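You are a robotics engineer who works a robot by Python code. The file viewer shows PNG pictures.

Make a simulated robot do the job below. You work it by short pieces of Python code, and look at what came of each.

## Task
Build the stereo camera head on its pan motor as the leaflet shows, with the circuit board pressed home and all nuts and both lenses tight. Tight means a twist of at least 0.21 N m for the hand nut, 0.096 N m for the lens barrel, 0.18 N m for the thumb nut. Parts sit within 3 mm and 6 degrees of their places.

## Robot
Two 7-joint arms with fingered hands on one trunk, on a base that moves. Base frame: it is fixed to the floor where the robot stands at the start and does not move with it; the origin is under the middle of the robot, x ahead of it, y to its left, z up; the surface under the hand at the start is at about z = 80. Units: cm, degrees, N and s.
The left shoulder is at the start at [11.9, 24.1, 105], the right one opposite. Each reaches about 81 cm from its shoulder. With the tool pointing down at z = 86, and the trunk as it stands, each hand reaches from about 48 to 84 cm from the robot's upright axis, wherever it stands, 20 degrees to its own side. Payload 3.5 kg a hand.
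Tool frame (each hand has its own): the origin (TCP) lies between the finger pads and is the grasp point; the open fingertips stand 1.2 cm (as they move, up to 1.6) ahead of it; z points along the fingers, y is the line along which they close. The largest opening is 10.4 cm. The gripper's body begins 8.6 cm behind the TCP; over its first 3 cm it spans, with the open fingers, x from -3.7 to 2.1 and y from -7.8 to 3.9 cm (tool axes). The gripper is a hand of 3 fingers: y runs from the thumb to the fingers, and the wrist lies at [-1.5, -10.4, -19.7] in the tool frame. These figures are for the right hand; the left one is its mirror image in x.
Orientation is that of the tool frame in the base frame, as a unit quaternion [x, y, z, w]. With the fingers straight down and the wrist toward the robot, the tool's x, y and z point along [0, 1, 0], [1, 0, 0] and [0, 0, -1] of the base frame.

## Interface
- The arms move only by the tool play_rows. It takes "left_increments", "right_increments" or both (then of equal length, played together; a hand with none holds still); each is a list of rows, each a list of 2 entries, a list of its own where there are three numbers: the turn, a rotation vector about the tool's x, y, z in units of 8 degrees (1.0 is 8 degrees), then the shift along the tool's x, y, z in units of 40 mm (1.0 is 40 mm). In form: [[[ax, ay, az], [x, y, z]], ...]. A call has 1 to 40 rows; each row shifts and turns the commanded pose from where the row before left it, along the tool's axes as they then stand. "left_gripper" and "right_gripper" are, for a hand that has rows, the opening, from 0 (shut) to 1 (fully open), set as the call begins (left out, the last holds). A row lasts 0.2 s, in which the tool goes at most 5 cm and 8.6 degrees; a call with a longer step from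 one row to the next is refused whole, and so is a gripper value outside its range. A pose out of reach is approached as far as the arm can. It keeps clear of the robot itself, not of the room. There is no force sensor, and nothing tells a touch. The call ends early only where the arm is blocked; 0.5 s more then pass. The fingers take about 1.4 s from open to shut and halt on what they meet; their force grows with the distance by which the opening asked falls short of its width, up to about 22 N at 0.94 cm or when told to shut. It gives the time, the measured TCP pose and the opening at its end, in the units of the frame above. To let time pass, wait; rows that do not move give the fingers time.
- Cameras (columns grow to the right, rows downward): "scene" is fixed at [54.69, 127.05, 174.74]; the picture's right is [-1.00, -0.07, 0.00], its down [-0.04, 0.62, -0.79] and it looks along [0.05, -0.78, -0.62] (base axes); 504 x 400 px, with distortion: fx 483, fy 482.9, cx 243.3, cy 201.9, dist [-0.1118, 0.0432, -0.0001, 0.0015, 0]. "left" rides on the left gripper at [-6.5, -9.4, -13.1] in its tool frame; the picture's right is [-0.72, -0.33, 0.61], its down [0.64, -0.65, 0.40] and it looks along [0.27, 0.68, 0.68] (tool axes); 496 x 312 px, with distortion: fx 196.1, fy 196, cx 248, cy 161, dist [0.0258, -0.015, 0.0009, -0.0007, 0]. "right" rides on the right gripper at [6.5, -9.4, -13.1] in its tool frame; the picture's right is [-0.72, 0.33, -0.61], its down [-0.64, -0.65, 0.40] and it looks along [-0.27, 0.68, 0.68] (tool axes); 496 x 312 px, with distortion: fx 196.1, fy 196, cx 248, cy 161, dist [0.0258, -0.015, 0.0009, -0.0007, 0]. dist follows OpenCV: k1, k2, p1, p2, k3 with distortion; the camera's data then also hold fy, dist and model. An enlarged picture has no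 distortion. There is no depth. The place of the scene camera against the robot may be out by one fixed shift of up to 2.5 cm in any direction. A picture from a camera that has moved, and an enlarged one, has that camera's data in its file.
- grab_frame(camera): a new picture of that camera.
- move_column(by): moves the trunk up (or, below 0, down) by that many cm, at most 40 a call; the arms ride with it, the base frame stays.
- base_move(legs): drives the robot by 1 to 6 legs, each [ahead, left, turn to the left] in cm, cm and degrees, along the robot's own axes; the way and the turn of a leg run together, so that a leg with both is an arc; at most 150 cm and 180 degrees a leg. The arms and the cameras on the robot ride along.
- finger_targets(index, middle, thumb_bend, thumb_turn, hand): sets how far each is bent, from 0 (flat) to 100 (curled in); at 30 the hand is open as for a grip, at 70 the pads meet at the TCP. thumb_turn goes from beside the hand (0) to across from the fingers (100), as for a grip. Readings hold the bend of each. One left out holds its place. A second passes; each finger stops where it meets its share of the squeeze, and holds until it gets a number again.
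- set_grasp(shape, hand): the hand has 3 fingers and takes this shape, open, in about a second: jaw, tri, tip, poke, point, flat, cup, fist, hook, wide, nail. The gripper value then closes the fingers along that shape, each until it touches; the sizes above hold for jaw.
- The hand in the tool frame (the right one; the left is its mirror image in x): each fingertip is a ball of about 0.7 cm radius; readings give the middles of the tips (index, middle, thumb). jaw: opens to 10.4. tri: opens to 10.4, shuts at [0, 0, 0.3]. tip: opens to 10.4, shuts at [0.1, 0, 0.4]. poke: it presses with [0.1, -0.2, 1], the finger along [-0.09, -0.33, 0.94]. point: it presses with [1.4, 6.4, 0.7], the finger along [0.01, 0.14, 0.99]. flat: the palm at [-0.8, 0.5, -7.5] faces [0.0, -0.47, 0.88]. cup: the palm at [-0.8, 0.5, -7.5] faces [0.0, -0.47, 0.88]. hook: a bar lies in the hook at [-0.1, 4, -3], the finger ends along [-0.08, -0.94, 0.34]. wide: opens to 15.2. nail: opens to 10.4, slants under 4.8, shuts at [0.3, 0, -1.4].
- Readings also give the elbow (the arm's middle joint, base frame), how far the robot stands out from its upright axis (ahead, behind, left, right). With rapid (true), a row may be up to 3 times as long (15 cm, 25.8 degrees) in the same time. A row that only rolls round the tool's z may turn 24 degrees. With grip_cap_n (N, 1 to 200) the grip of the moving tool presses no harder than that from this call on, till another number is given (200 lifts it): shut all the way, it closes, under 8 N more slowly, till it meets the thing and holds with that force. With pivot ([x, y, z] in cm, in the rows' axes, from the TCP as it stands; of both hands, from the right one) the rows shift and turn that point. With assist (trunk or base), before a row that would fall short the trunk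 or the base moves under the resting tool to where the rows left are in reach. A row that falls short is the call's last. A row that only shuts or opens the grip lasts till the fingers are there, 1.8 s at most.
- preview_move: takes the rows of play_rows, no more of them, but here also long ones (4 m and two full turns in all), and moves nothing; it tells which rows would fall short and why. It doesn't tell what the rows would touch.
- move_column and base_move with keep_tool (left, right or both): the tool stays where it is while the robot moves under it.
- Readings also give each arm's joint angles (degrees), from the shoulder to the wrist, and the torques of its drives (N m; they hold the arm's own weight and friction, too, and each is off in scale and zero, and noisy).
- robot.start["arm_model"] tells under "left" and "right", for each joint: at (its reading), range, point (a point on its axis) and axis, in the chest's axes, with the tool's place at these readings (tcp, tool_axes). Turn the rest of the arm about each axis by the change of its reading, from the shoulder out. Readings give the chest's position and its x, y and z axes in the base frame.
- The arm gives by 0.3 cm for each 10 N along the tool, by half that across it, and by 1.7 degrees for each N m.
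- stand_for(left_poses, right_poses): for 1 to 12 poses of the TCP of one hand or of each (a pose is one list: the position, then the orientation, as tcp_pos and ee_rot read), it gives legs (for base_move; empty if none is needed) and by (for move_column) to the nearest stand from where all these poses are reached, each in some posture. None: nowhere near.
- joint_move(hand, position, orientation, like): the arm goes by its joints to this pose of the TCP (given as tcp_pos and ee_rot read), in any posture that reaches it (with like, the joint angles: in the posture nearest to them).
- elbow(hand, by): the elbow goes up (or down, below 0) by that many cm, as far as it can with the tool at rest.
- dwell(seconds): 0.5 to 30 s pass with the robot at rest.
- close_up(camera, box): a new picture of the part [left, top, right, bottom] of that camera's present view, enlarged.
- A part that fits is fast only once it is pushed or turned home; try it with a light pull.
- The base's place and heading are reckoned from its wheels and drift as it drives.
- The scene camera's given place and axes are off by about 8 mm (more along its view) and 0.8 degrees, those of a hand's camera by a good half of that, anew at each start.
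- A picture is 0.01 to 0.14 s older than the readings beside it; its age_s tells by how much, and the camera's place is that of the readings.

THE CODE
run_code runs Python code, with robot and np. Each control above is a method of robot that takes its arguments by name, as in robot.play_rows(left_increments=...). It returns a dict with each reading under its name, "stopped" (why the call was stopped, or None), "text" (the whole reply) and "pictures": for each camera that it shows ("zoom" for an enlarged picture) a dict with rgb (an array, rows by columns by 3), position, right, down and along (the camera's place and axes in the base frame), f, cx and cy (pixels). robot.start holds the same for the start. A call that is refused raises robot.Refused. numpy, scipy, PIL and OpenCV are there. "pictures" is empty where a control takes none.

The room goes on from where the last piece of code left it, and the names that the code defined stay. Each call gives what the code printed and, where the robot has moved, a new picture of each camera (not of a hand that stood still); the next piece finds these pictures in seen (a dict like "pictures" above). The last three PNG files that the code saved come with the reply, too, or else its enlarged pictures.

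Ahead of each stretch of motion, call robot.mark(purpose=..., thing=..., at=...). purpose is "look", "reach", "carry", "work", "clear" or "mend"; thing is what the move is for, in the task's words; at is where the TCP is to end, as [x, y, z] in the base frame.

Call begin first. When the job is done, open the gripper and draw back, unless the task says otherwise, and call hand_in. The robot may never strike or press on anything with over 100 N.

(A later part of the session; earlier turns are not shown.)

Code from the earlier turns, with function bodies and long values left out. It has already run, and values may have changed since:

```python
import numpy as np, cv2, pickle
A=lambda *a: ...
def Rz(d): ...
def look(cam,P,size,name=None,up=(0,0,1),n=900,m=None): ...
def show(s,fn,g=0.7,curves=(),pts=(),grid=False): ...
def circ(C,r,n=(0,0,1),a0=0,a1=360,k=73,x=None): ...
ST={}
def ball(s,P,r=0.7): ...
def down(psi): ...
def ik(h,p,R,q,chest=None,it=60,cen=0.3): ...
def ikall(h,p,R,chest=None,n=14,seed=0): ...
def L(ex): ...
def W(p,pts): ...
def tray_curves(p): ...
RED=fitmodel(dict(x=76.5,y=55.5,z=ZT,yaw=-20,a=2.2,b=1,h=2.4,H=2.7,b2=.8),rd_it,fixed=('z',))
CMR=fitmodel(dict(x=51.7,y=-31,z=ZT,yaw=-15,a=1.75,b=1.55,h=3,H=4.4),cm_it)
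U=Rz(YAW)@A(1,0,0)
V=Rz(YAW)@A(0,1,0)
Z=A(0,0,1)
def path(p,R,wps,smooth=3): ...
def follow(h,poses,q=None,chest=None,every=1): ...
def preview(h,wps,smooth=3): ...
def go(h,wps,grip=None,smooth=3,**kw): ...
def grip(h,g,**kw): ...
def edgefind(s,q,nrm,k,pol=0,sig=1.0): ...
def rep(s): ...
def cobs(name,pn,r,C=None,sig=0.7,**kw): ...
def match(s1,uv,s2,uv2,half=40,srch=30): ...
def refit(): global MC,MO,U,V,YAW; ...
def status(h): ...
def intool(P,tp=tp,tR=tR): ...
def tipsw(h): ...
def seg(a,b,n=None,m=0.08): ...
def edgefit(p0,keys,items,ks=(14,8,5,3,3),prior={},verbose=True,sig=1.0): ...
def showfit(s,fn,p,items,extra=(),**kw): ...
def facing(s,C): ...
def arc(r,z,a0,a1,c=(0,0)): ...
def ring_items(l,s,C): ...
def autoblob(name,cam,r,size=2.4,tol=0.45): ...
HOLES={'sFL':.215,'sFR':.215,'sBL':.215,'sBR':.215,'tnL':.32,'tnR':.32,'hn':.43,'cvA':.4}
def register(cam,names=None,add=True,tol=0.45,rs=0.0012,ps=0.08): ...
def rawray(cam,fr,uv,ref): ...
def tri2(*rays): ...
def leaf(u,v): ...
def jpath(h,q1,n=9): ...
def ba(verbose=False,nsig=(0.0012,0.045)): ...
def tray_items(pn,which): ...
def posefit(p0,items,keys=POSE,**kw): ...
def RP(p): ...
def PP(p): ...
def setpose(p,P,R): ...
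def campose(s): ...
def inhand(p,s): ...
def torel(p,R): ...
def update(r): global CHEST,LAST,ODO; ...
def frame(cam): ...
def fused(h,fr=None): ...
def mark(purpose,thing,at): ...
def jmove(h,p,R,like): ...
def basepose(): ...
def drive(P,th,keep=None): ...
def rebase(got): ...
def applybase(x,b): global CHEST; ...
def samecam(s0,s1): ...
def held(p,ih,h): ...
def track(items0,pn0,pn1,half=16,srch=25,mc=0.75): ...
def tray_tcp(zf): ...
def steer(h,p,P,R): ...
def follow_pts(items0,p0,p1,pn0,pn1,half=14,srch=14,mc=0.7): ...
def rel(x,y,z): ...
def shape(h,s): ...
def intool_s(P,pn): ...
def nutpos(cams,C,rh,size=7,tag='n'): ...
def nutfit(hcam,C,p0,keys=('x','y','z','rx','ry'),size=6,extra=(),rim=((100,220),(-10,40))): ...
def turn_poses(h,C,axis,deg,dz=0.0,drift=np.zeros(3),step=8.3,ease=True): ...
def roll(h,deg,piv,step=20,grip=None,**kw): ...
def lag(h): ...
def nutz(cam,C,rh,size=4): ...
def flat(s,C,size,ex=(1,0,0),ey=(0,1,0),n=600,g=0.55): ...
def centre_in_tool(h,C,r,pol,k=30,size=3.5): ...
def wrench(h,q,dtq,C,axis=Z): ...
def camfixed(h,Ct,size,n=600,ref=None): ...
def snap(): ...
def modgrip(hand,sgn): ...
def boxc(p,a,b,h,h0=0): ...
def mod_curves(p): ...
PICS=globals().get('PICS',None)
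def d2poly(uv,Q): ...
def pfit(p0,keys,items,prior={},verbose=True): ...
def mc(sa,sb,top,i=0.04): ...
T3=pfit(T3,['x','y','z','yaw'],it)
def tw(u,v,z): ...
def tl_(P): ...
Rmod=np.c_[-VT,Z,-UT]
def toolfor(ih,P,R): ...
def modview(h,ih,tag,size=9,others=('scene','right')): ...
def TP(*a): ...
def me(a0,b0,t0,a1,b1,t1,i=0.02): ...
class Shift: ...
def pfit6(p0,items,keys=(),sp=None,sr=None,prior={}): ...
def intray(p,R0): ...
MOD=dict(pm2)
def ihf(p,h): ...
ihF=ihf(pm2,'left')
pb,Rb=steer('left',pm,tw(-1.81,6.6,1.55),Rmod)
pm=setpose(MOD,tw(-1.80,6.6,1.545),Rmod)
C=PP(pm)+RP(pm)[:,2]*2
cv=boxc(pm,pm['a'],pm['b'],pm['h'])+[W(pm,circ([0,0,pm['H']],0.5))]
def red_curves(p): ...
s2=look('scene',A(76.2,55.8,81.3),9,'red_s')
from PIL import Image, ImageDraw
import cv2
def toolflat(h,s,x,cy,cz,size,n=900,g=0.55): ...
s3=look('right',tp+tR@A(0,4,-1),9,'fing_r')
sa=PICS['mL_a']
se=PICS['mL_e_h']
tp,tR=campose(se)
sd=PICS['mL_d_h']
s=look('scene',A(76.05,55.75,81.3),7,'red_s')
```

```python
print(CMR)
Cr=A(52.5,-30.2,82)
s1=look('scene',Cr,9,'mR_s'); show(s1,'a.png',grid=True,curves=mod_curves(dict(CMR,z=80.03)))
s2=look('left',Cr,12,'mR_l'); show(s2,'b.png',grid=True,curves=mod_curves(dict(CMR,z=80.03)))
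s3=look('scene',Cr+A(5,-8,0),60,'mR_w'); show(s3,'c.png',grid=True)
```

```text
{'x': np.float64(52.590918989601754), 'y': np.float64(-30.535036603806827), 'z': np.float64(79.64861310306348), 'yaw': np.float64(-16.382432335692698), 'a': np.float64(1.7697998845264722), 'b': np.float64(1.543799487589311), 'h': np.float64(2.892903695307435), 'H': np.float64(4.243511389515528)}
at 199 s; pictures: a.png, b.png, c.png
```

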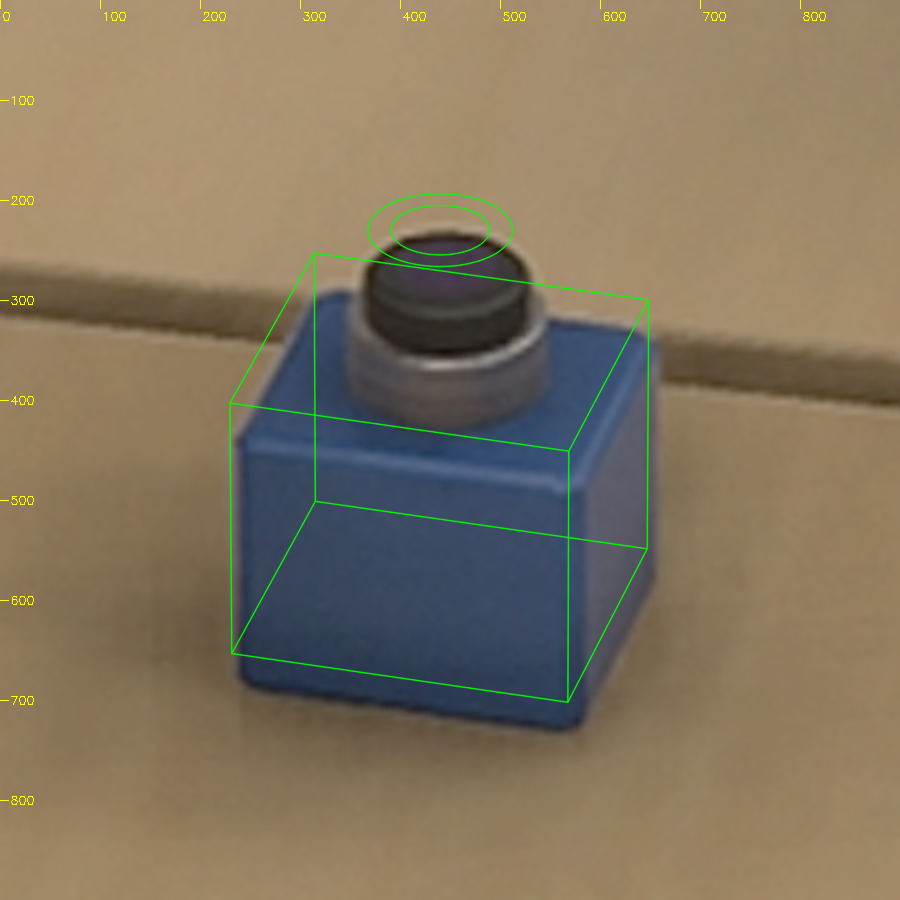

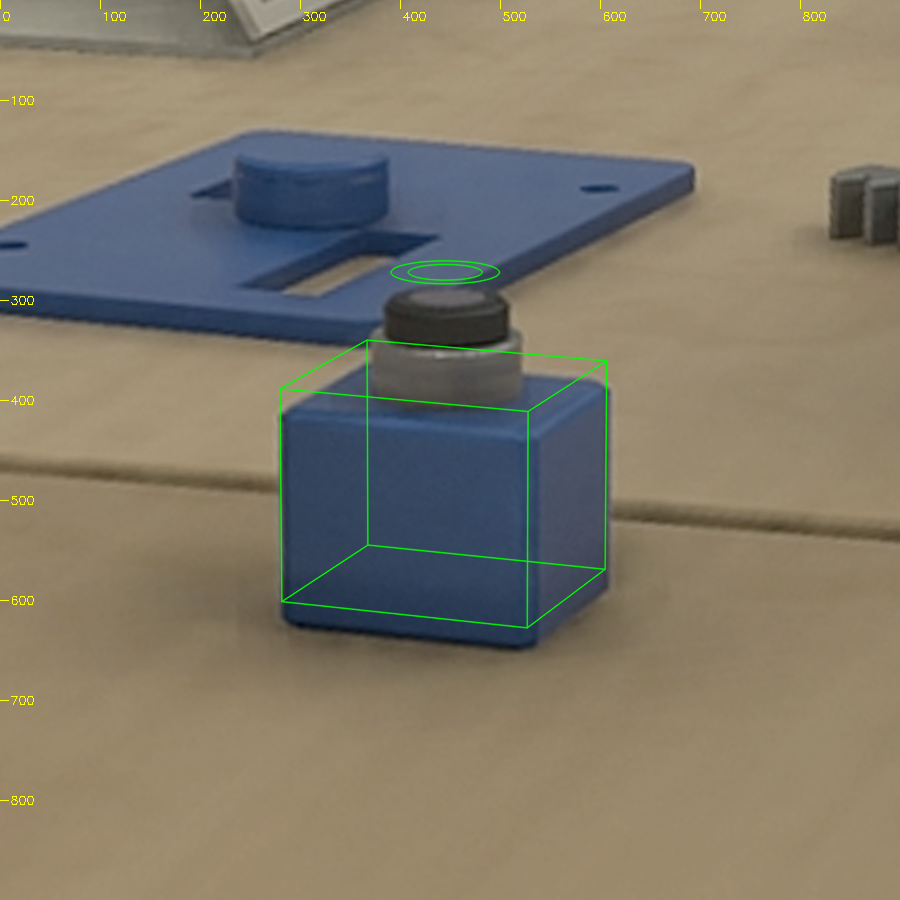

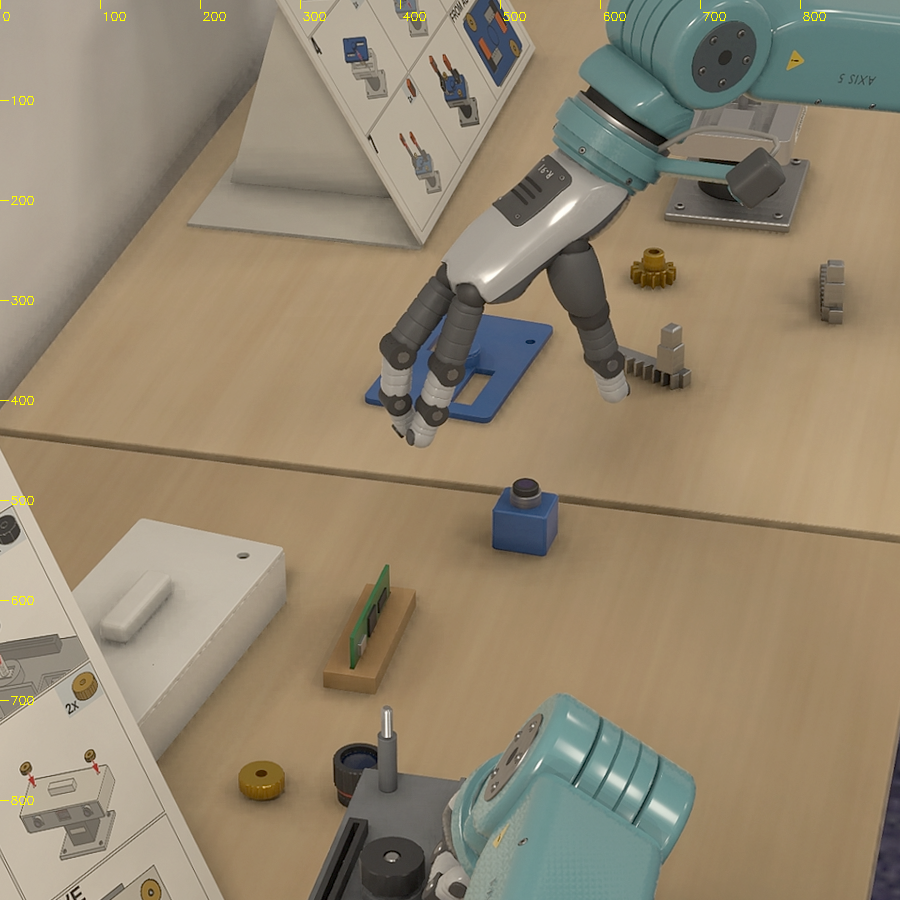

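```python
MR=dict(MOD,x=52.5,y=-30.0,z=80.0,yaw=-16.4,rx=0,ry=0)
it=[(s1,mc(1,1,1,.06),[(245,440)],4),(s1,mc(-1,1,1,.06),[(574,486)],4),(s1,mc(1,1,0),[(241,683)],4),(s1,mc(-1,1,0),[(578,727)],4),(s1,mc(-1,-1,1),[(655,342)],4),(s1,mc(1,-1,1),[(318,296)],4),(s1,mc(-1,-1,0),[(656,574)],4),(s1,lambda p:[[0,0,p['H']]],[(446,267)],3)]
MR=pfit(MR,['x','y','yaw'],it)
sr=PICS['red_s']
RD=dict(x=76.05,y=55.75,z=80.0,yaw=8.1,a=2.2,b=0.965,h=2.47,rx=0,ry=0)
sr=look('scene',A(76.2,55.8,81.3),9,'red_s')
it=[(sr,mc(1,1,1,.02),[(233,423)],2),(sr,mc(-1,1,1,.02),[(672,474)],2),(sr,mc(1,1,0,.02),[(236,571)],2),(sr,mc(-1,1,0,.02),[(668,626)],2),(sr,mc(-1,-1,1,.02),[(699,325)],2),(sr,mc(1,-1,1,.02),[(263,273)],2)]
RD=pfit(RD,['x','y','yaw','a','b','h'],it)
g,Rg=modgrip('right',-1); ppkR=W(MR,[g])[0]; RpkR=RP(MR)@Rg
pplR=tw(-1.80,-6.6,1.545)+(Rmod@Rz(180))@g; RplR=Rmod@Rz(180)@Rg
print(ppkR,RpkR,pplR,RplR)
pre=ppkR-RpkR[:,2]*3.5+Z*1.0
wR=[(pre+Z*6,RpkR,4,8),(pre,RpkR,2.5,8)]
preview('right',wR+[(ppkR,RpkR,4,8),(ppkR+Z*12,RpkR,4,8),(pplR+Z*7-V*3,RplR,4,8)][:1])
q=ST['right']['q']
ps=path(ST['right']['p'],ST['right']['R'],wR+[(ppkR,RpkR,4,8),(ppkR+Z*12,RpkR,4,8),(pplR+Z*7-V*3,RplR,4,8),(pplR,RplR,4,8)])
print(follow('right',ps))
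pL,RL=ST['left']['p'],ST['left']['R']
pRD=W(RD,[[0,0,1.85+0.35]])[0]; RRD=down(RD['yaw'])
wL=[(pL-RL[:,2]*3+Z*0.6,RL,1.2,8),(pL-RL[:,2]*5+Z*5+V*3,RL,3,8),(pRD+Z*11-U*3,RRD,4,8),(pRD+Z*4,RRD,2.5,8)]
preview('left',wL)
```

```text
{'x': (52.521, 0.018), 'y': (-29.86, 0.035), 'yaw': (-15.642, 0.705)} res [-0.4, -0.1, 0.1, 0.4, -1.2, -1.2, 1.0, -1.6, 1.3, 1.9, -1.3, 1.3, 1.9, -1.9, -0.6, 0.6]
{'x': (76.054, 0.01), 'y': (55.703, 0.023), 'yaw': (7.879, 0.252), 'a': (2.216, 0.008), 'b': (0.978, 0.013), 'h': (2.48, 0.035)} res [0.3, 0.5, 0.1, -0.5, 0.0, -0.6, -0.2, 0.6, 0.1, -0.0, -0.3, -0.0]
[ 52.253 -30.819  81.298] [[ 0.147  0.963  0.226]
 [ 0.524 -0.27   0.808]
 [ 0.839  0.    -0.545]] [55.054 10.935 90.685] [[-0.82   0.212  0.532]
 [ 0.178  0.977 -0.115]
 [-0.545  0.    -0.839]]
  own IK: worst err 7.43, least margin 0, end q [  35.   47.   25.   61.  -87.   89. -172.]
16 rows: right hand would fall short: row 6, 7, 8, 9, 10, 11, 12, 13 (row 6: joint 7 at its end (1 is at the shoulder); short by 1.0 cm and 1.0 degrees; another posture of the arm reaches the last pose; with assist the robot looks for a place from which the rows are in reach)
right fingertips at the last pose, as now bent (base frame): [[58.0, -31.5, 81.7], [57.9, -32.3, 80.2], [46.7, -28.7, 81.3]]
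  own IK: worst err 10.86, least margin 0, end q [ 149.   41. -129.  137. -123.   27. -162.]
[ 148.623   40.988 -129.294  137.314 -122.689   26.72  -161.857]
  own IK: worst err 0.00, least margin 5, end q [ 97.  73. -77. 108.  58. -73.  58.]
27 rows: every row is in reach
left fingertips at the last pose, as now bent (base frame): [[78.9, 56.6, 85.9], [75.3, 57.0, 91.1], [72.7, 55.7, 86.0]]
at 199 s; pictures: scene, 1777_zoom.png
```

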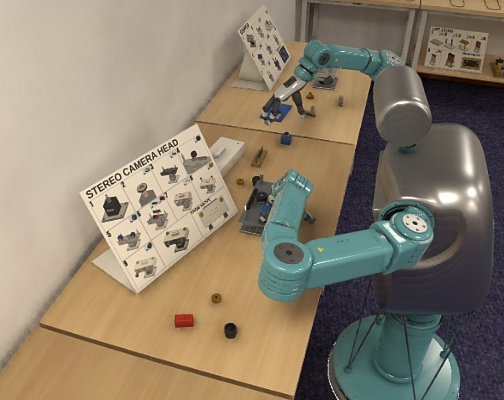

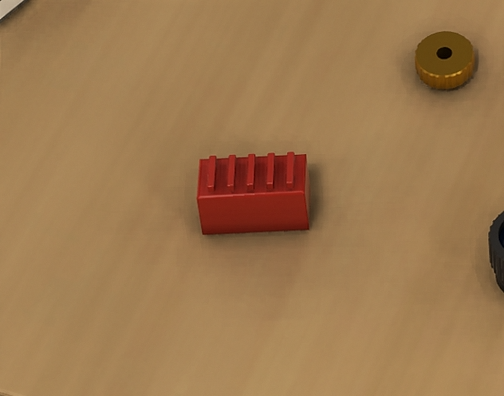

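```python
mark('clear','camera module',wL[0][0])
go('left',wL[:1])
mark('reach','projector',wL[-1][0])
go('left',wL[1:],grip=0.60)
pm=setpose(MOD,tw(-1.80,6.6,1.545),Rmod); C=PP(pm)+RP(pm)[:,2]*2
cv=boxc(pm,pm['a'],pm['b'],pm['h'])+[W(pm,circ([0,0,pm['H']],0.5))]
s=look('scene',C,9,'mL_i_s'); show(s,'a.png',curves=cv+tray_curves(T3),g=0.6)
try: print(register('left',[k for k in HOLES if k not in('hn',)]))
except Exception as e: print(e)
sl=look('left',PP(RD)+Z*1.5,8,'red_l'); show(sl,'b.png',curves=boxc(RD,RD['a'],RD['b'],RD['h']),grid=True)
sols=ikall('right',pre+Z*2,RpkR,n=24)
for q in sols: print(np.round(q,0) if not isinstance(q,tuple) else q)
```

```text
left t=200.5 stop=None cmd=[56.278 24.075 93.708] real-cmd=[-0.033 -0.005  0.024] rot=[ 0.084 -0.106  0.477] gap=4.66 bend=[51.0, 93.0, 52.0, 100.0]
   tips=[[0.07, 3.1, 0.4], [0.85, -0.37, -4.74], [-0.01, -3.24, 0.27]] q=[123.4  46.8 -93.4 137.5  72.2 -50.7   0.5] tq=[ 9.83 -1.07  4.78 -1.07 -0.5   0.46 -0.09]
left t=205.8 stop=None cmd=[76.054 55.703 86.2  ] real-cmd=[-0.262 -0.061  0.112] rot=[ 0.103 -0.012  0.278] gap=6.18 bend=[46.0, 93.0, 47.0, 100.0]
   tips=[[-0.01, 3.82, 0.42], [0.85, -0.37, -4.74], [0.0, -3.94, 0.29]] q=[ 117.7   73.  -101.6  108.3   60.9  -68.5   61.7] tq=[ 9.05 -2.04  5.8  -0.26 -0.72  0.46 -0.15]
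register l78 shift [-0.065  0.046 -0.007] rot [0.011 0.016 0.001] {'tnL': [-0.0, 0.0]}
l78
(array([ 38.003,  60.624,  11.131,  55.952, 109.881, -85.151,  -7.607]), np.float64(29.849192494782415))
(array([-39.515, 115.927,  -5.183,  55.956,  38.813,  72.009, 127.159]), np.float64(26.484829884305533))
(array([ 93.921,  81.913, -96.633,  55.962, -12.169,  66.668, 150.927]), np.float64(21.073422815755407))
(array([ 116.994,   36.471,  126.883,   55.938,  -75.314, -103.993,  -63.196]), np.float64(11.00737513093351))
at 206 s; pictures: scene, left, a.png, b.png
```

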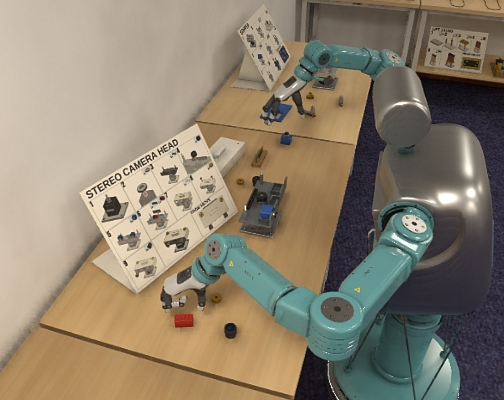

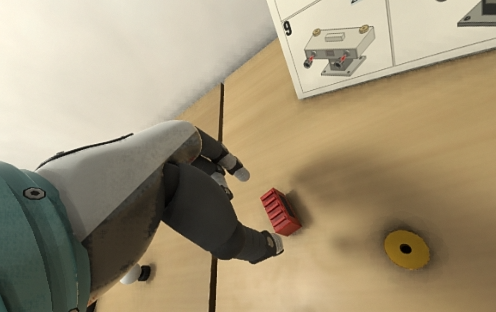

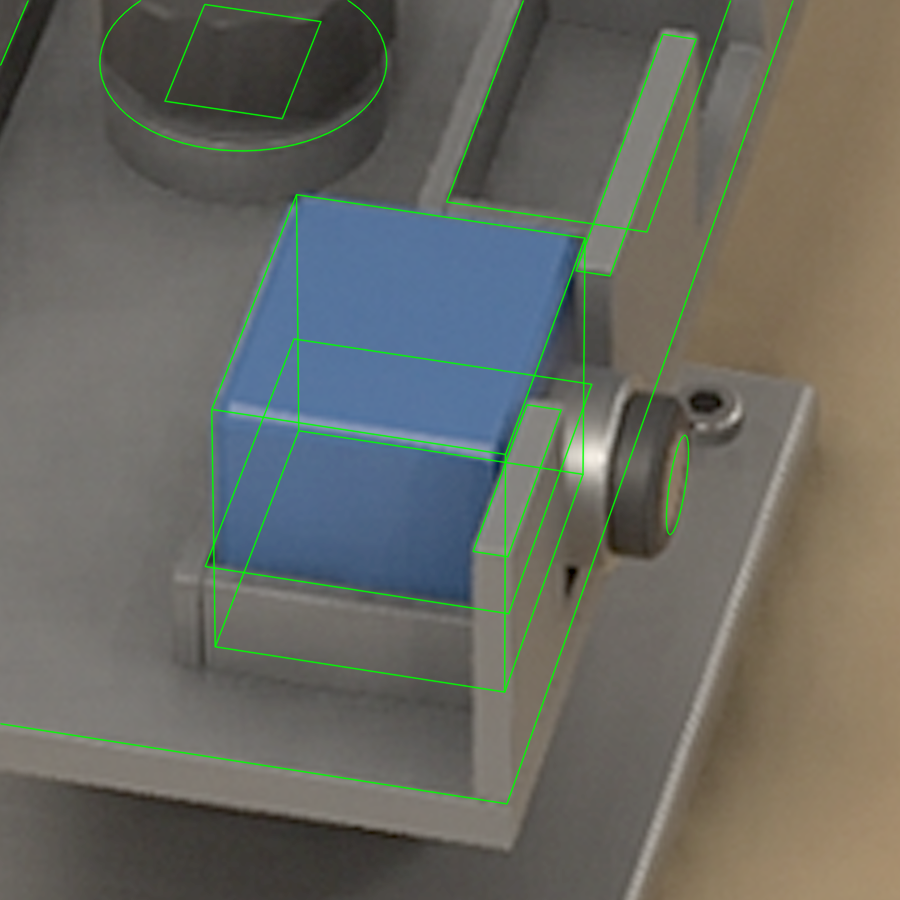

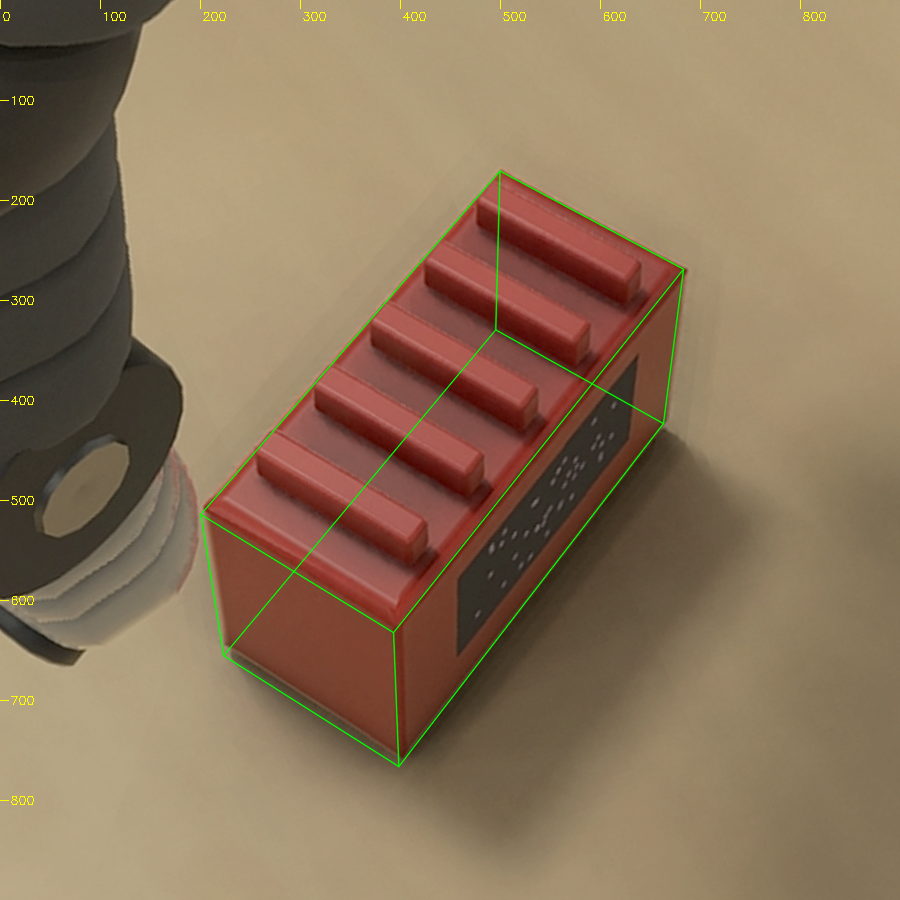

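```python
pre2=ppkR-RpkR[:,2]*4+Z*4
for q0 in ([100,80,-100,56,165,-66,-25],[70,65,-50,56,140,-80,-15],[38,60,11,56,110,-85,-8]):
    r=ik('right',pre2,RpkR,A(*q0),cen=0.0); print(r)
    q1=r[0] if isinstance(r,tuple) else r
    jpath('right',q1)
    ps=path(pre2,RpkR,[(ppkR,RpkR,4,8),(ppkR+Z*12,RpkR,4,8),(pplR+Z*7-V*3,RplR,4,8),(pplR,RplR,4,8)])
    follow('right',ps,q=q1)
```

```text
(array([ 89.475,  82.22 , -88.088,  55.294, 163.5  , -68.344, -26.116]), np.float64(0.1969262638226481), np.float64(0.5))
0.0 tcp [ 53. -10. 101.] z [-0.  0. -1.] elbow [ 21. -27. 112.] wrist [ 44. -15. 121.]
0.12 tcp [ 56.  -2. 107.] z [-0.06  0.76 -0.64] elbow [ 21. -28. 111.] wrist [ 46. -19. 119.]
0.25 tcp [ 61.  -6. 117.] z [0.15 0.98 0.15] elbow [ 21. -28. 109.] wrist [ 48. -24. 116.]
0.38 tcp [ 67. -20. 121.] z [0.53 0.45 0.72] elbow [ 21. -28. 108.] wrist [ 48. -28. 113.]
0.5 tcp [ 69. -37. 113.] z [ 0.73 -0.38  0.57] elbow [ 20. -28. 107.] wrist [ 48. -33. 109.]
0.62 tcp [ 65. -47.  99.] z [ 0.57 -0.81 -0.14] elbow [ 20. -28. 105.] wrist [ 46. -37. 106.]
0.75 tcp [ 59. -46.  86.] z [ 0.28 -0.5  -0.82] elbow [ 19. -28. 104.] wrist [ 44. -41. 102.]
0.88 tcp [ 54. -39.  82.] z [ 0.14  0.22 -0.96] elbow [ 18. -28. 104.] wrist [ 41. -45.  99.]
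1.0 tcp [ 51. -34.  87.] z [ 0.22  0.81 -0.55] elbow [ 18. -28. 103.] wrist [ 37. -48.  97.]
  own IK: worst err 0.00, least margin 7, end q [ 94.  48. -69. 137.  65. -65. -10.]
(array([ 57.509,  80.063, -45.852,  55.288, 151.448, -70.515, -20.479]), np.float64(1.3155890041816475e-05), np.float64(12.55204540546734))
0.0 tcp [ 53. -10. 101.] z [-0.  0. -1.] elbow [ 21. -27. 112.] wrist [ 44. -15. 121.]
0.12 tcp [ 56.  -2. 108.] z [-0.05  0.76 -0.64] elbow [ 21. -28. 110.] wrist [ 47. -19. 119.]
0.25 tcp [ 61.  -6. 119.] z [0.14 0.98 0.16] elbow [ 22. -28. 108.] wrist [ 48. -23. 116.]
0.38 tcp [ 67. -20. 123.] z [0.48 0.44 0.76] elbow [ 21. -28. 107.] wrist [ 49. -28. 113.]
0.5 tcp [ 69. -37. 116.] z [ 0.68 -0.39  0.62] elbow [ 21. -28. 105.] wrist [ 48. -32. 110.]
0.62 tcp [ 66. -47. 101.] z [ 0.57 -0.81 -0.1 ] elbow [ 20. -28. 104.] wrist [ 47. -37. 106.]
0.75 tcp [ 60. -46.  88.] z [ 0.32 -0.51 -0.8 ] elbow [ 19. -28. 102.] wrist [ 44. -41. 103.]
0.88 tcp [ 55. -39.  83.] z [ 0.19  0.22 -0.96] elbow [ 18. -28. 101.] wrist [ 41. -45. 100.]
1.0 tcp [ 51. -34.  87.] z [ 0.23  0.81 -0.54] elbow [ 17. -28. 101.] wrist [ 37. -48.  97.]
  own IK: worst err 0.00, least margin 7, end q [ 94.  48. -69. 137.  65. -65. -10.]
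(array([ 39.847,  61.659,  10.495,  55.29 , 109.968, -86.222,  -6.783]), np.float64(6.346462780315947e-06), np.float64(28.777723465643106))
0.0 tcp [ 53. -10. 101.] z [-0.  0. -1.] elbow [ 21. -27. 112.] wrist [ 44. -15. 121.]
0.12 tcp [ 57.  -1. 111.] z [ 0.04  0.74 -0.68] elbow [ 22. -27. 111.] wrist [ 46. -18. 121.]
0.25 tcp [ 61.  -3. 125.] z [0.13 0.98 0.12] elbow [ 24. -27. 109.] wrist [ 48. -21. 121.]
0.38 tcp [ 65. -16. 133.] z [0.3  0.49 0.82] elbow [ 25. -27. 106.] wrist [ 49. -25. 120.]
0.5 tcp [ 68. -34. 129.] z [ 0.45 -0.37  0.81] elbow [ 25. -27. 104.] wrist [ 50. -29. 117.]
0.62 tcp [ 68. -46. 114.] z [ 0.49 -0.87  0.1 ] elbow [ 25. -27. 101.] wrist [ 49. -34. 114.]
0.75 tcp [ 64. -47.  97.] z [ 0.39 -0.6  -0.7 ] elbow [ 24. -27.  98.] wrist [ 47. -39. 109.]
0.88 tcp [ 58. -41.  87.] z [ 0.29  0.17 -0.94] elbow [ 22. -27.  96.] wrist [ 43. -44. 103.]
1.0 tcp [ 51. -34.  87.] z [ 0.23  0.81 -0.54] elbow [ 20. -26.  93.] wrist [ 37. -48.  97.]
  own IK: worst err 0.00, least margin 7, end q [ 94.  48. -69. 137.  65. -65. -10.]
at 206 s; pictures: none, as the robot has not moved
```

```python
pre3=ppkR-RpkR[:,2]*5+Z*11
q1=ik('right',pre3,RpkR,A(50,72,-20,56,130,-78,-15),cen=0.0)[0]; print(q1); jpath('right',q1)
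mark('reach','camera module',pre)
shape('right','tip')
jmove('right',pre3,RpkR,q1)
go('right',[(pre,RpkR,2.5,8)],grip=0.55,grip_cap_n=16)
sr=look('right',PP(MR)+Z*2,9,'mR_r'); show(sr,'a.png',curves=mod_curves(MR),grid=True)
s1=look('scene',PP(MR)+Z*2,16,'mR_s2'); show(s1,'b.png',curves=mod_curves(MR)+[ball(s1,t) for t in tipsw('right')],grid=True)
```

```text
[ 54.579  76.818 -18.699  54.868 131.172 -81.23   -5.414]
0.0 tcp [ 53. -10. 101.] z [-0.  0. -1.] elbow [ 21. -27. 112.] wrist [ 44. -15. 121.]
0.12 tcp [ 57.  -2. 110.] z [ 0.01  0.76 -0.65] elbow [ 22. -28. 110.] wrist [ 46. -19. 120.]
0.25 tcp [ 61.  -6. 123.] z [0.17 0.97 0.17] elbow [ 22. -28. 109.] wrist [ 47. -23. 120.]
0.38 tcp [ 65. -20. 130.] z [0.4  0.42 0.81] elbow [ 22. -28. 107.] wrist [ 48. -27. 118.]
0.5 tcp [ 67. -38. 125.] z [ 0.54 -0.43  0.72] elbow [ 22. -28. 105.] wrist [ 47. -32. 116.]
0.62 tcp [ 65. -49. 111.] z [ 0.49 -0.87 -0.01] elbow [ 21. -28. 104.] wrist [ 46. -37. 113.]
0.75 tcp [ 61. -49.  98.] z [ 0.36 -0.56 -0.75] elbow [ 20. -28. 102.] wrist [ 44. -41. 110.]
0.88 tcp [ 56. -41.  92.] z [ 0.27  0.19 -0.94] elbow [ 19. -28. 101.] wrist [ 40. -45. 107.]
1.0 tcp [ 51. -35.  95.] z [ 0.23  0.81 -0.54] elbow [ 18. -28. 101.] wrist [ 36. -49. 105.]
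right t=211.5 stop=None cmd=[ 51.122 -34.857  95.021] real-cmd=[-0.155 -0.05  -0.048] rot=[-0.133  0.282 -0.208] gap=10.36 bend=[30.0, 93.0, 30.0, 97.0]
   tips=[[-0.01, 5.78, 0.2], [-0.86, -0.39, -4.69], [-0.03, -5.89, 0.19]] q=[ 53.3  76.8 -16.9  55.1 130.4 -81.5  -5. ] tq=[ 7.9  10.95  6.44  1.34  0.72  0.23 -0.05]
right t=213.5 stop=None cmd=[ 51.461 -33.645  84.204] real-cmd=[-0.067 -0.082 -0.114] rot=[-0.161  0.203 -0.229] gap=5.58 bend=[48.0, 93.0, 49.0, 100.0]
   tips=[[-0.02, 3.53, 0.45], [-0.86, -0.39, -4.69], [-0.05, -3.58, 0.22]] q=[ 37.7  70.9 -13.4  54.1 134.2 -74.  -17. ] tq=[ 8.09 12.39  6.31  1.44  0.69  0.05  0.06]
at 213 s; pictures: scene, right, a.png, b.png
```

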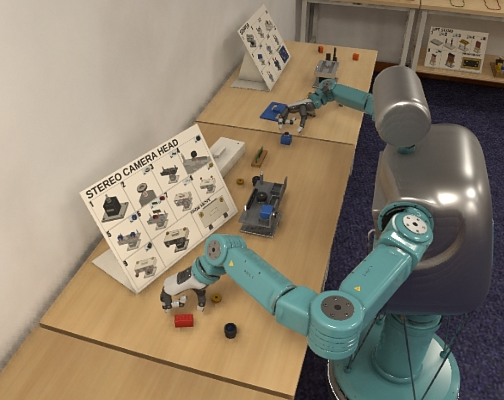

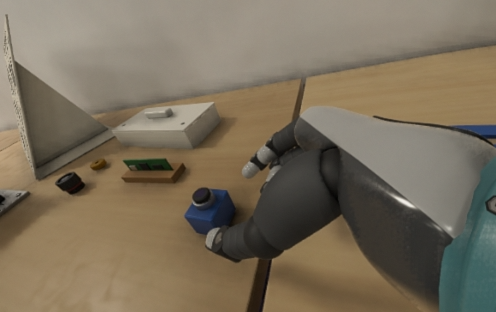

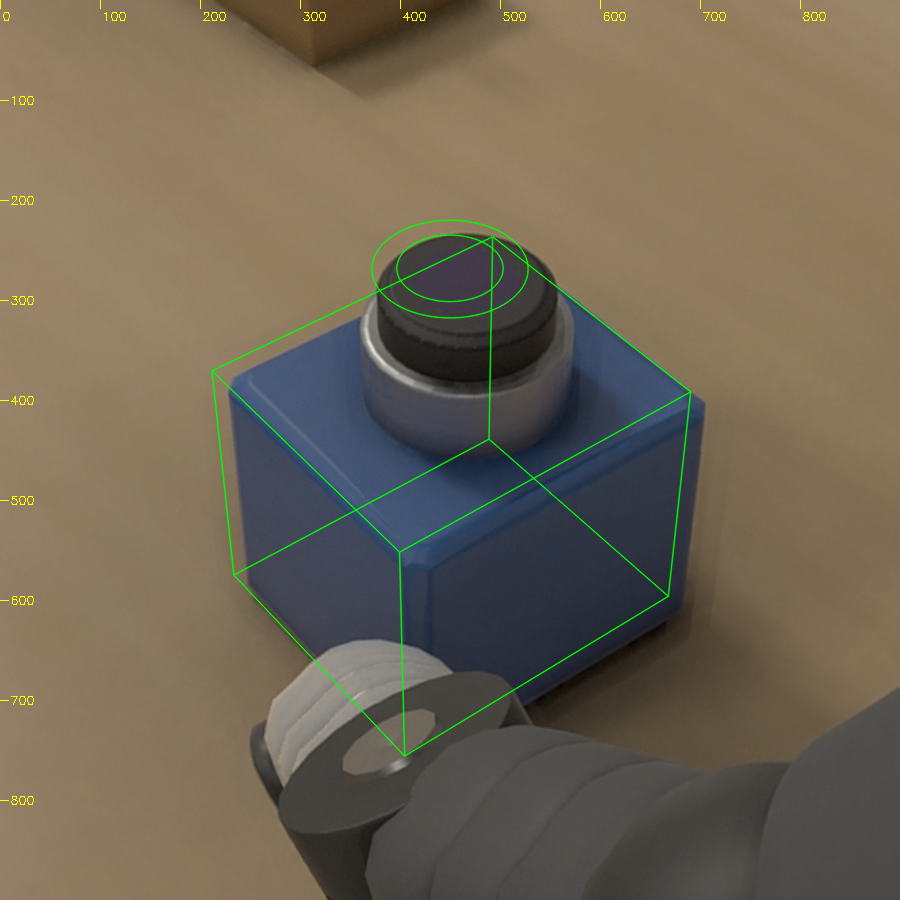

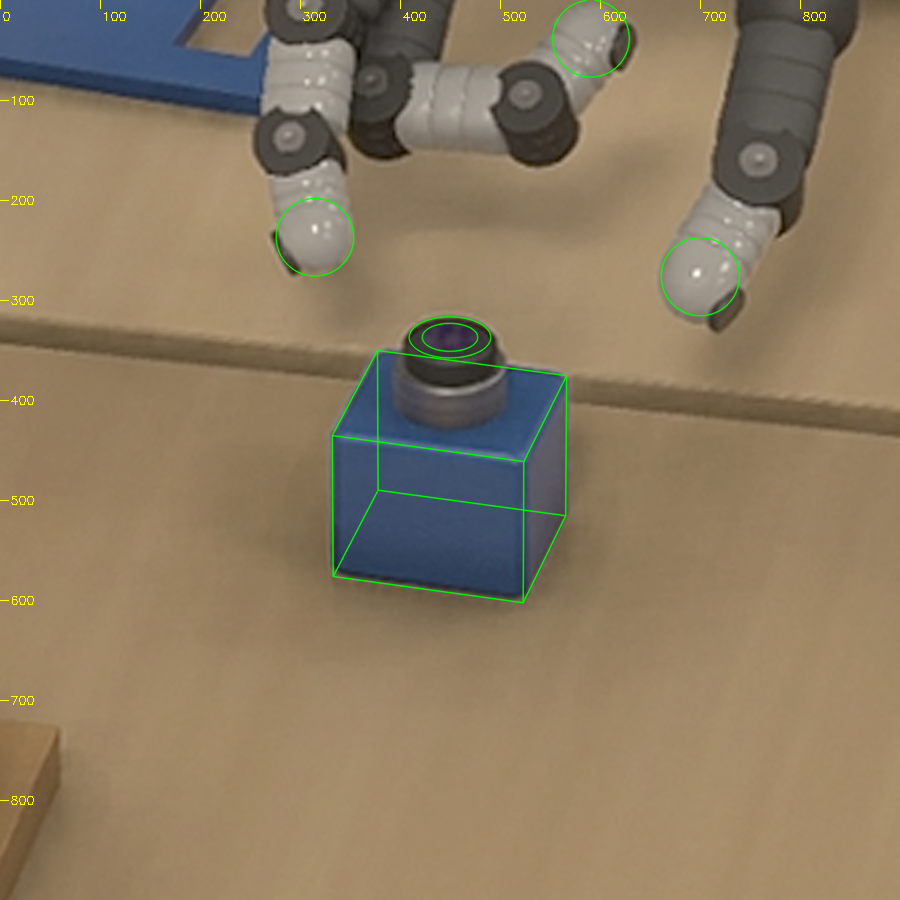

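```python
try: print(register('right',['tnR','sFR']))
except Exception as e: print(e)
sr=look('right',PP(MR)+Z*2,9,'mR_r2')
s1=PICS['mR_s']
itS=[(s1,mc(1,1,1,.06),[(245,440)],4),(s1,mc(-1,1,1,.06),[(574,486)],4),(s1,mc(1,1,0),[(241,683)],4),(s1,mc(-1,1,0),[(578,727)],4),(s1,mc(-1,-1,1),[(655,342)],4),(s1,mc(1,-1,1),[(318,296)],4),(s1,mc(-1,-1,0),[(656,574)],4),(s1,lambda p:[[0,0,p['H']]],[(446,267)],3)]
s0=PICS['mR_r']
itR=[(s0,mc(-1,-1,1,.06),[(417,560)],4),(s0,mc(-1,1,1,.05),[(232,384)],4),(s0,mc(1,-1,1,.05),[(702,405)],4),(s0,mc(-1,1,0),[(249,583)],4),(s0,mc(1,-1,0),[(680,608)],4),(s0,lambda p:[[0,0,p['H']]],[(468,281)],3)]
MR2=pfit(MR,['x','y','z','yaw'],itS+itR)
g,Rg=modgrip('right',-1); ppkR=W(MR2,[g])[0]; RpkR=RP(MR2)@Rg; print(ppkR)
sb=look('right',A(62,-17.6,82),13,'bd_r1'); show(sb,'a.png',grid=True)
sc=look('right',A(75.3,-14.3,83),26,'cv_r1'); show(sc,'b.png',grid=True)
sb2=look('scene',A(62,-17.6,82),11,'bd_s1'); show(sb2,'c.png',grid=True)
```

```text
register r79 shift [-0.058  0.038 -0.014] rot [0.001 0.016 0.04 ] {'tnR': [-0.0, 0.0]}
r79
{'x': (52.49, 0.015), 'y': (-30.005, 0.016), 'z': (79.896, 0.015), 'yaw': (-16.025, 0.463)} res [-1.0, -0.2, -0.3, -0.1, -1.8, -1.4, 0.6, -2.0, 0.4, 1.4, -2.3, 1.0, 1.1, -2.4, -1.6, 0.0, -0.8, 0.3, -1.3, 0.8, 0.2, -0.0, -1.6, 0.3, 0.2, 0.4, -0.2, 0.5]
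[ 52.215 -30.962  81.194]
at 213 s; pictures: a.png, b.png, c.png
```

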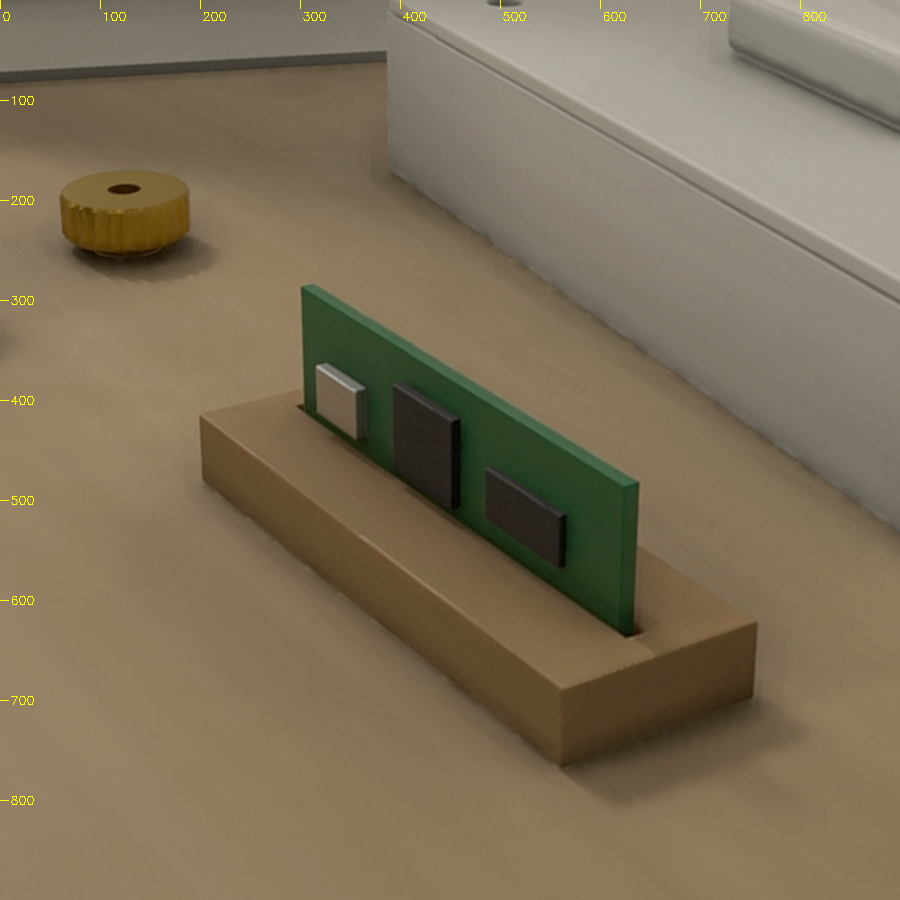

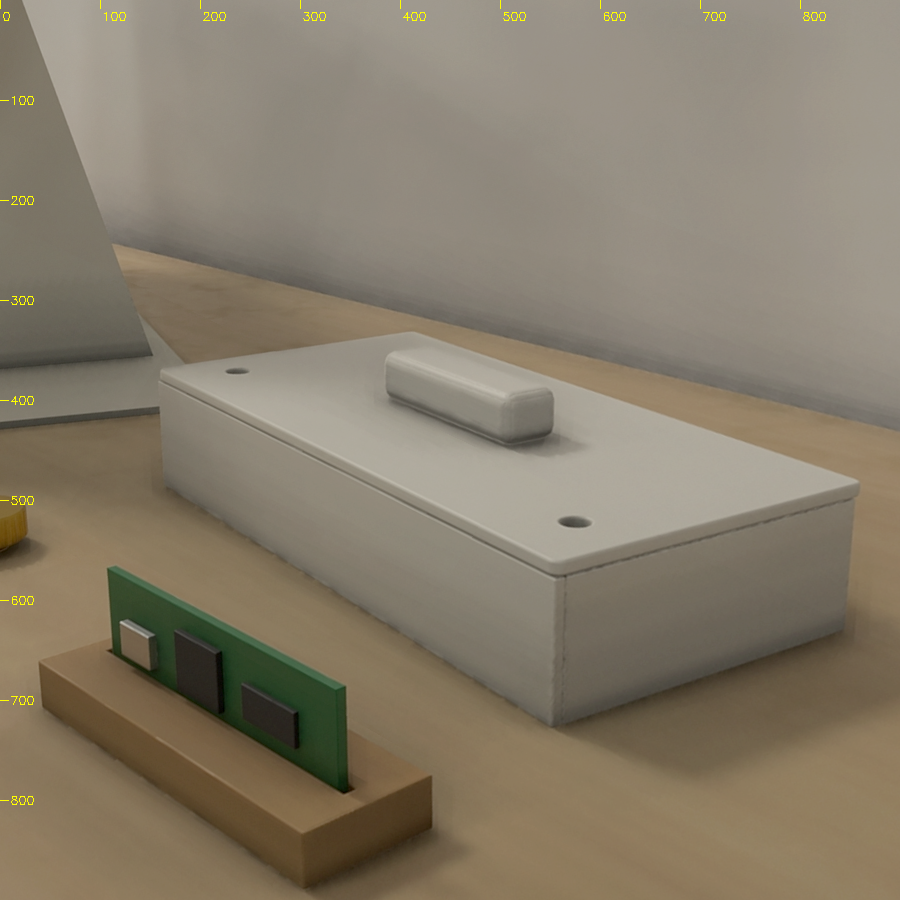

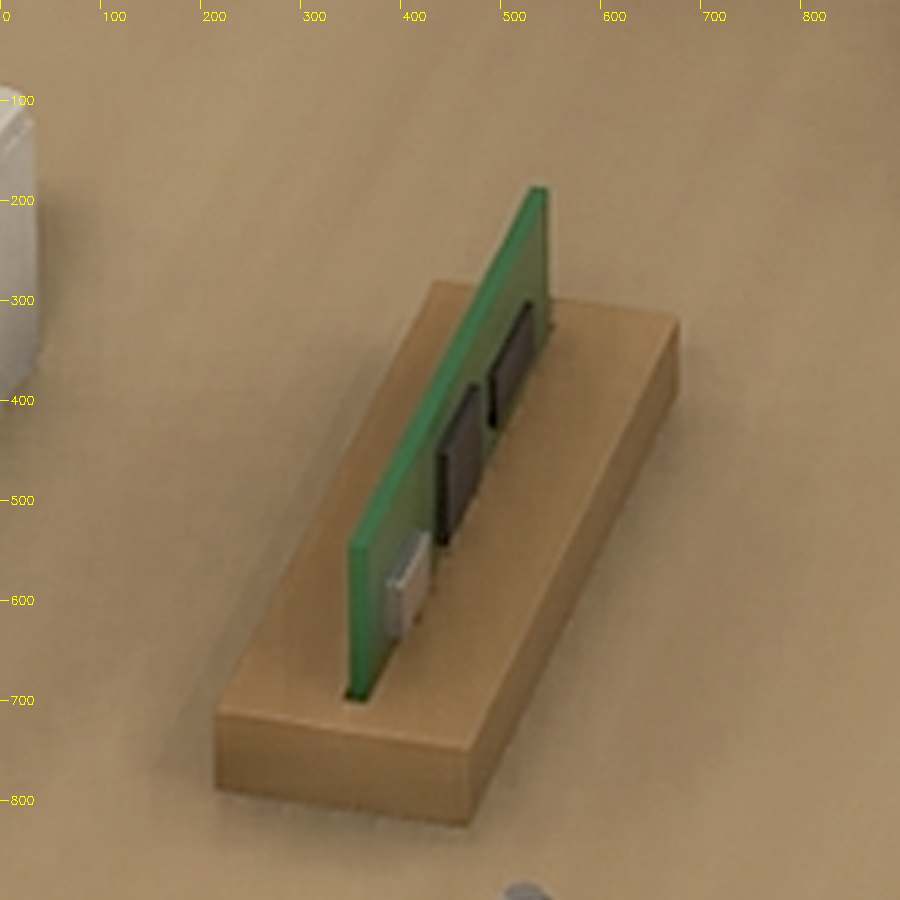

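```python
tgt=ppkR+RpkR[:,1]*0.15+A(0.05,0.06,0.12)
mark('reach','camera module',tgt)
go('right',[(tgt,RpkR,1.2,5)])
grip('right',0.0,grip_cap_n=18)
print(tipsw('right'))
try: print(register('right',['tnR','sFR']))
except Exception as e: print(e)
s=look('right',PP(MR2)+Z*2,7,'mR_b'); show(s,'a.png',curves=boxc(MR2,MR2['a'],MR2['b'],MR2['h'])+[W(MR2,circ([0,0,4.33],.5))],grid=True)
s2=look('scene',PP(MR2)+Z*2,9,'mR_bs'); show(s2,'b.png',curves=boxc(MR2,MR2['a'],MR2['b'],MR2['h']),grid=True)
```

```text
right t=215.0 stop=None cmd=[ 52.409 -30.944  81.314] real-cmd=[-0.073 -0.102 -0.062] rot=[-0.2    0.224  0.208] gap=5.58 bend=[48.0, 93.0, 49.0, 100.0]
   tips=[[-0.02, 3.53, 0.45], [-0.86, -0.39, -4.69], [-0.05, -3.58, 0.22]] q=[ 30.3  69.6 -11.4  60.9 135.4 -67.1 -17.4] tq=[ 8.22 11.61  6.49  1.1   0.63 -0.02  0.01]
right t=217.0 stop=None cmd=[ 52.409 -30.944  81.314] real-cmd=[-0.09  -0.1   -0.113] rot=[-0.228  0.31   0.209] gap=3.21 bend=[58.0, 97.0, 58.0, 100.0]
   tips=[[0.07, 2.21, 0.42], [-0.88, -0.38, -5.31], [0.01, -2.13, 0.25]] q=[ 30.3  69.6 -11.5  60.9 135.4 -67.1 -17.4] tq=[ 8.06 11.74  7.01  1.25  0.77  0.02  0.07]
[[ 54.551 -31.271  81.02 ]
 [ 50.621 -35.677  83.383]
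 [ 50.328 -30.257  81.081]]
register r80 shift [-0.03   0.016 -0.021] rot [-0.007  0.012  0.018] {'tnR': [-0.0, 0.0]}
r80
at 217 s; pictures: scene, right, a.png, b.png
```

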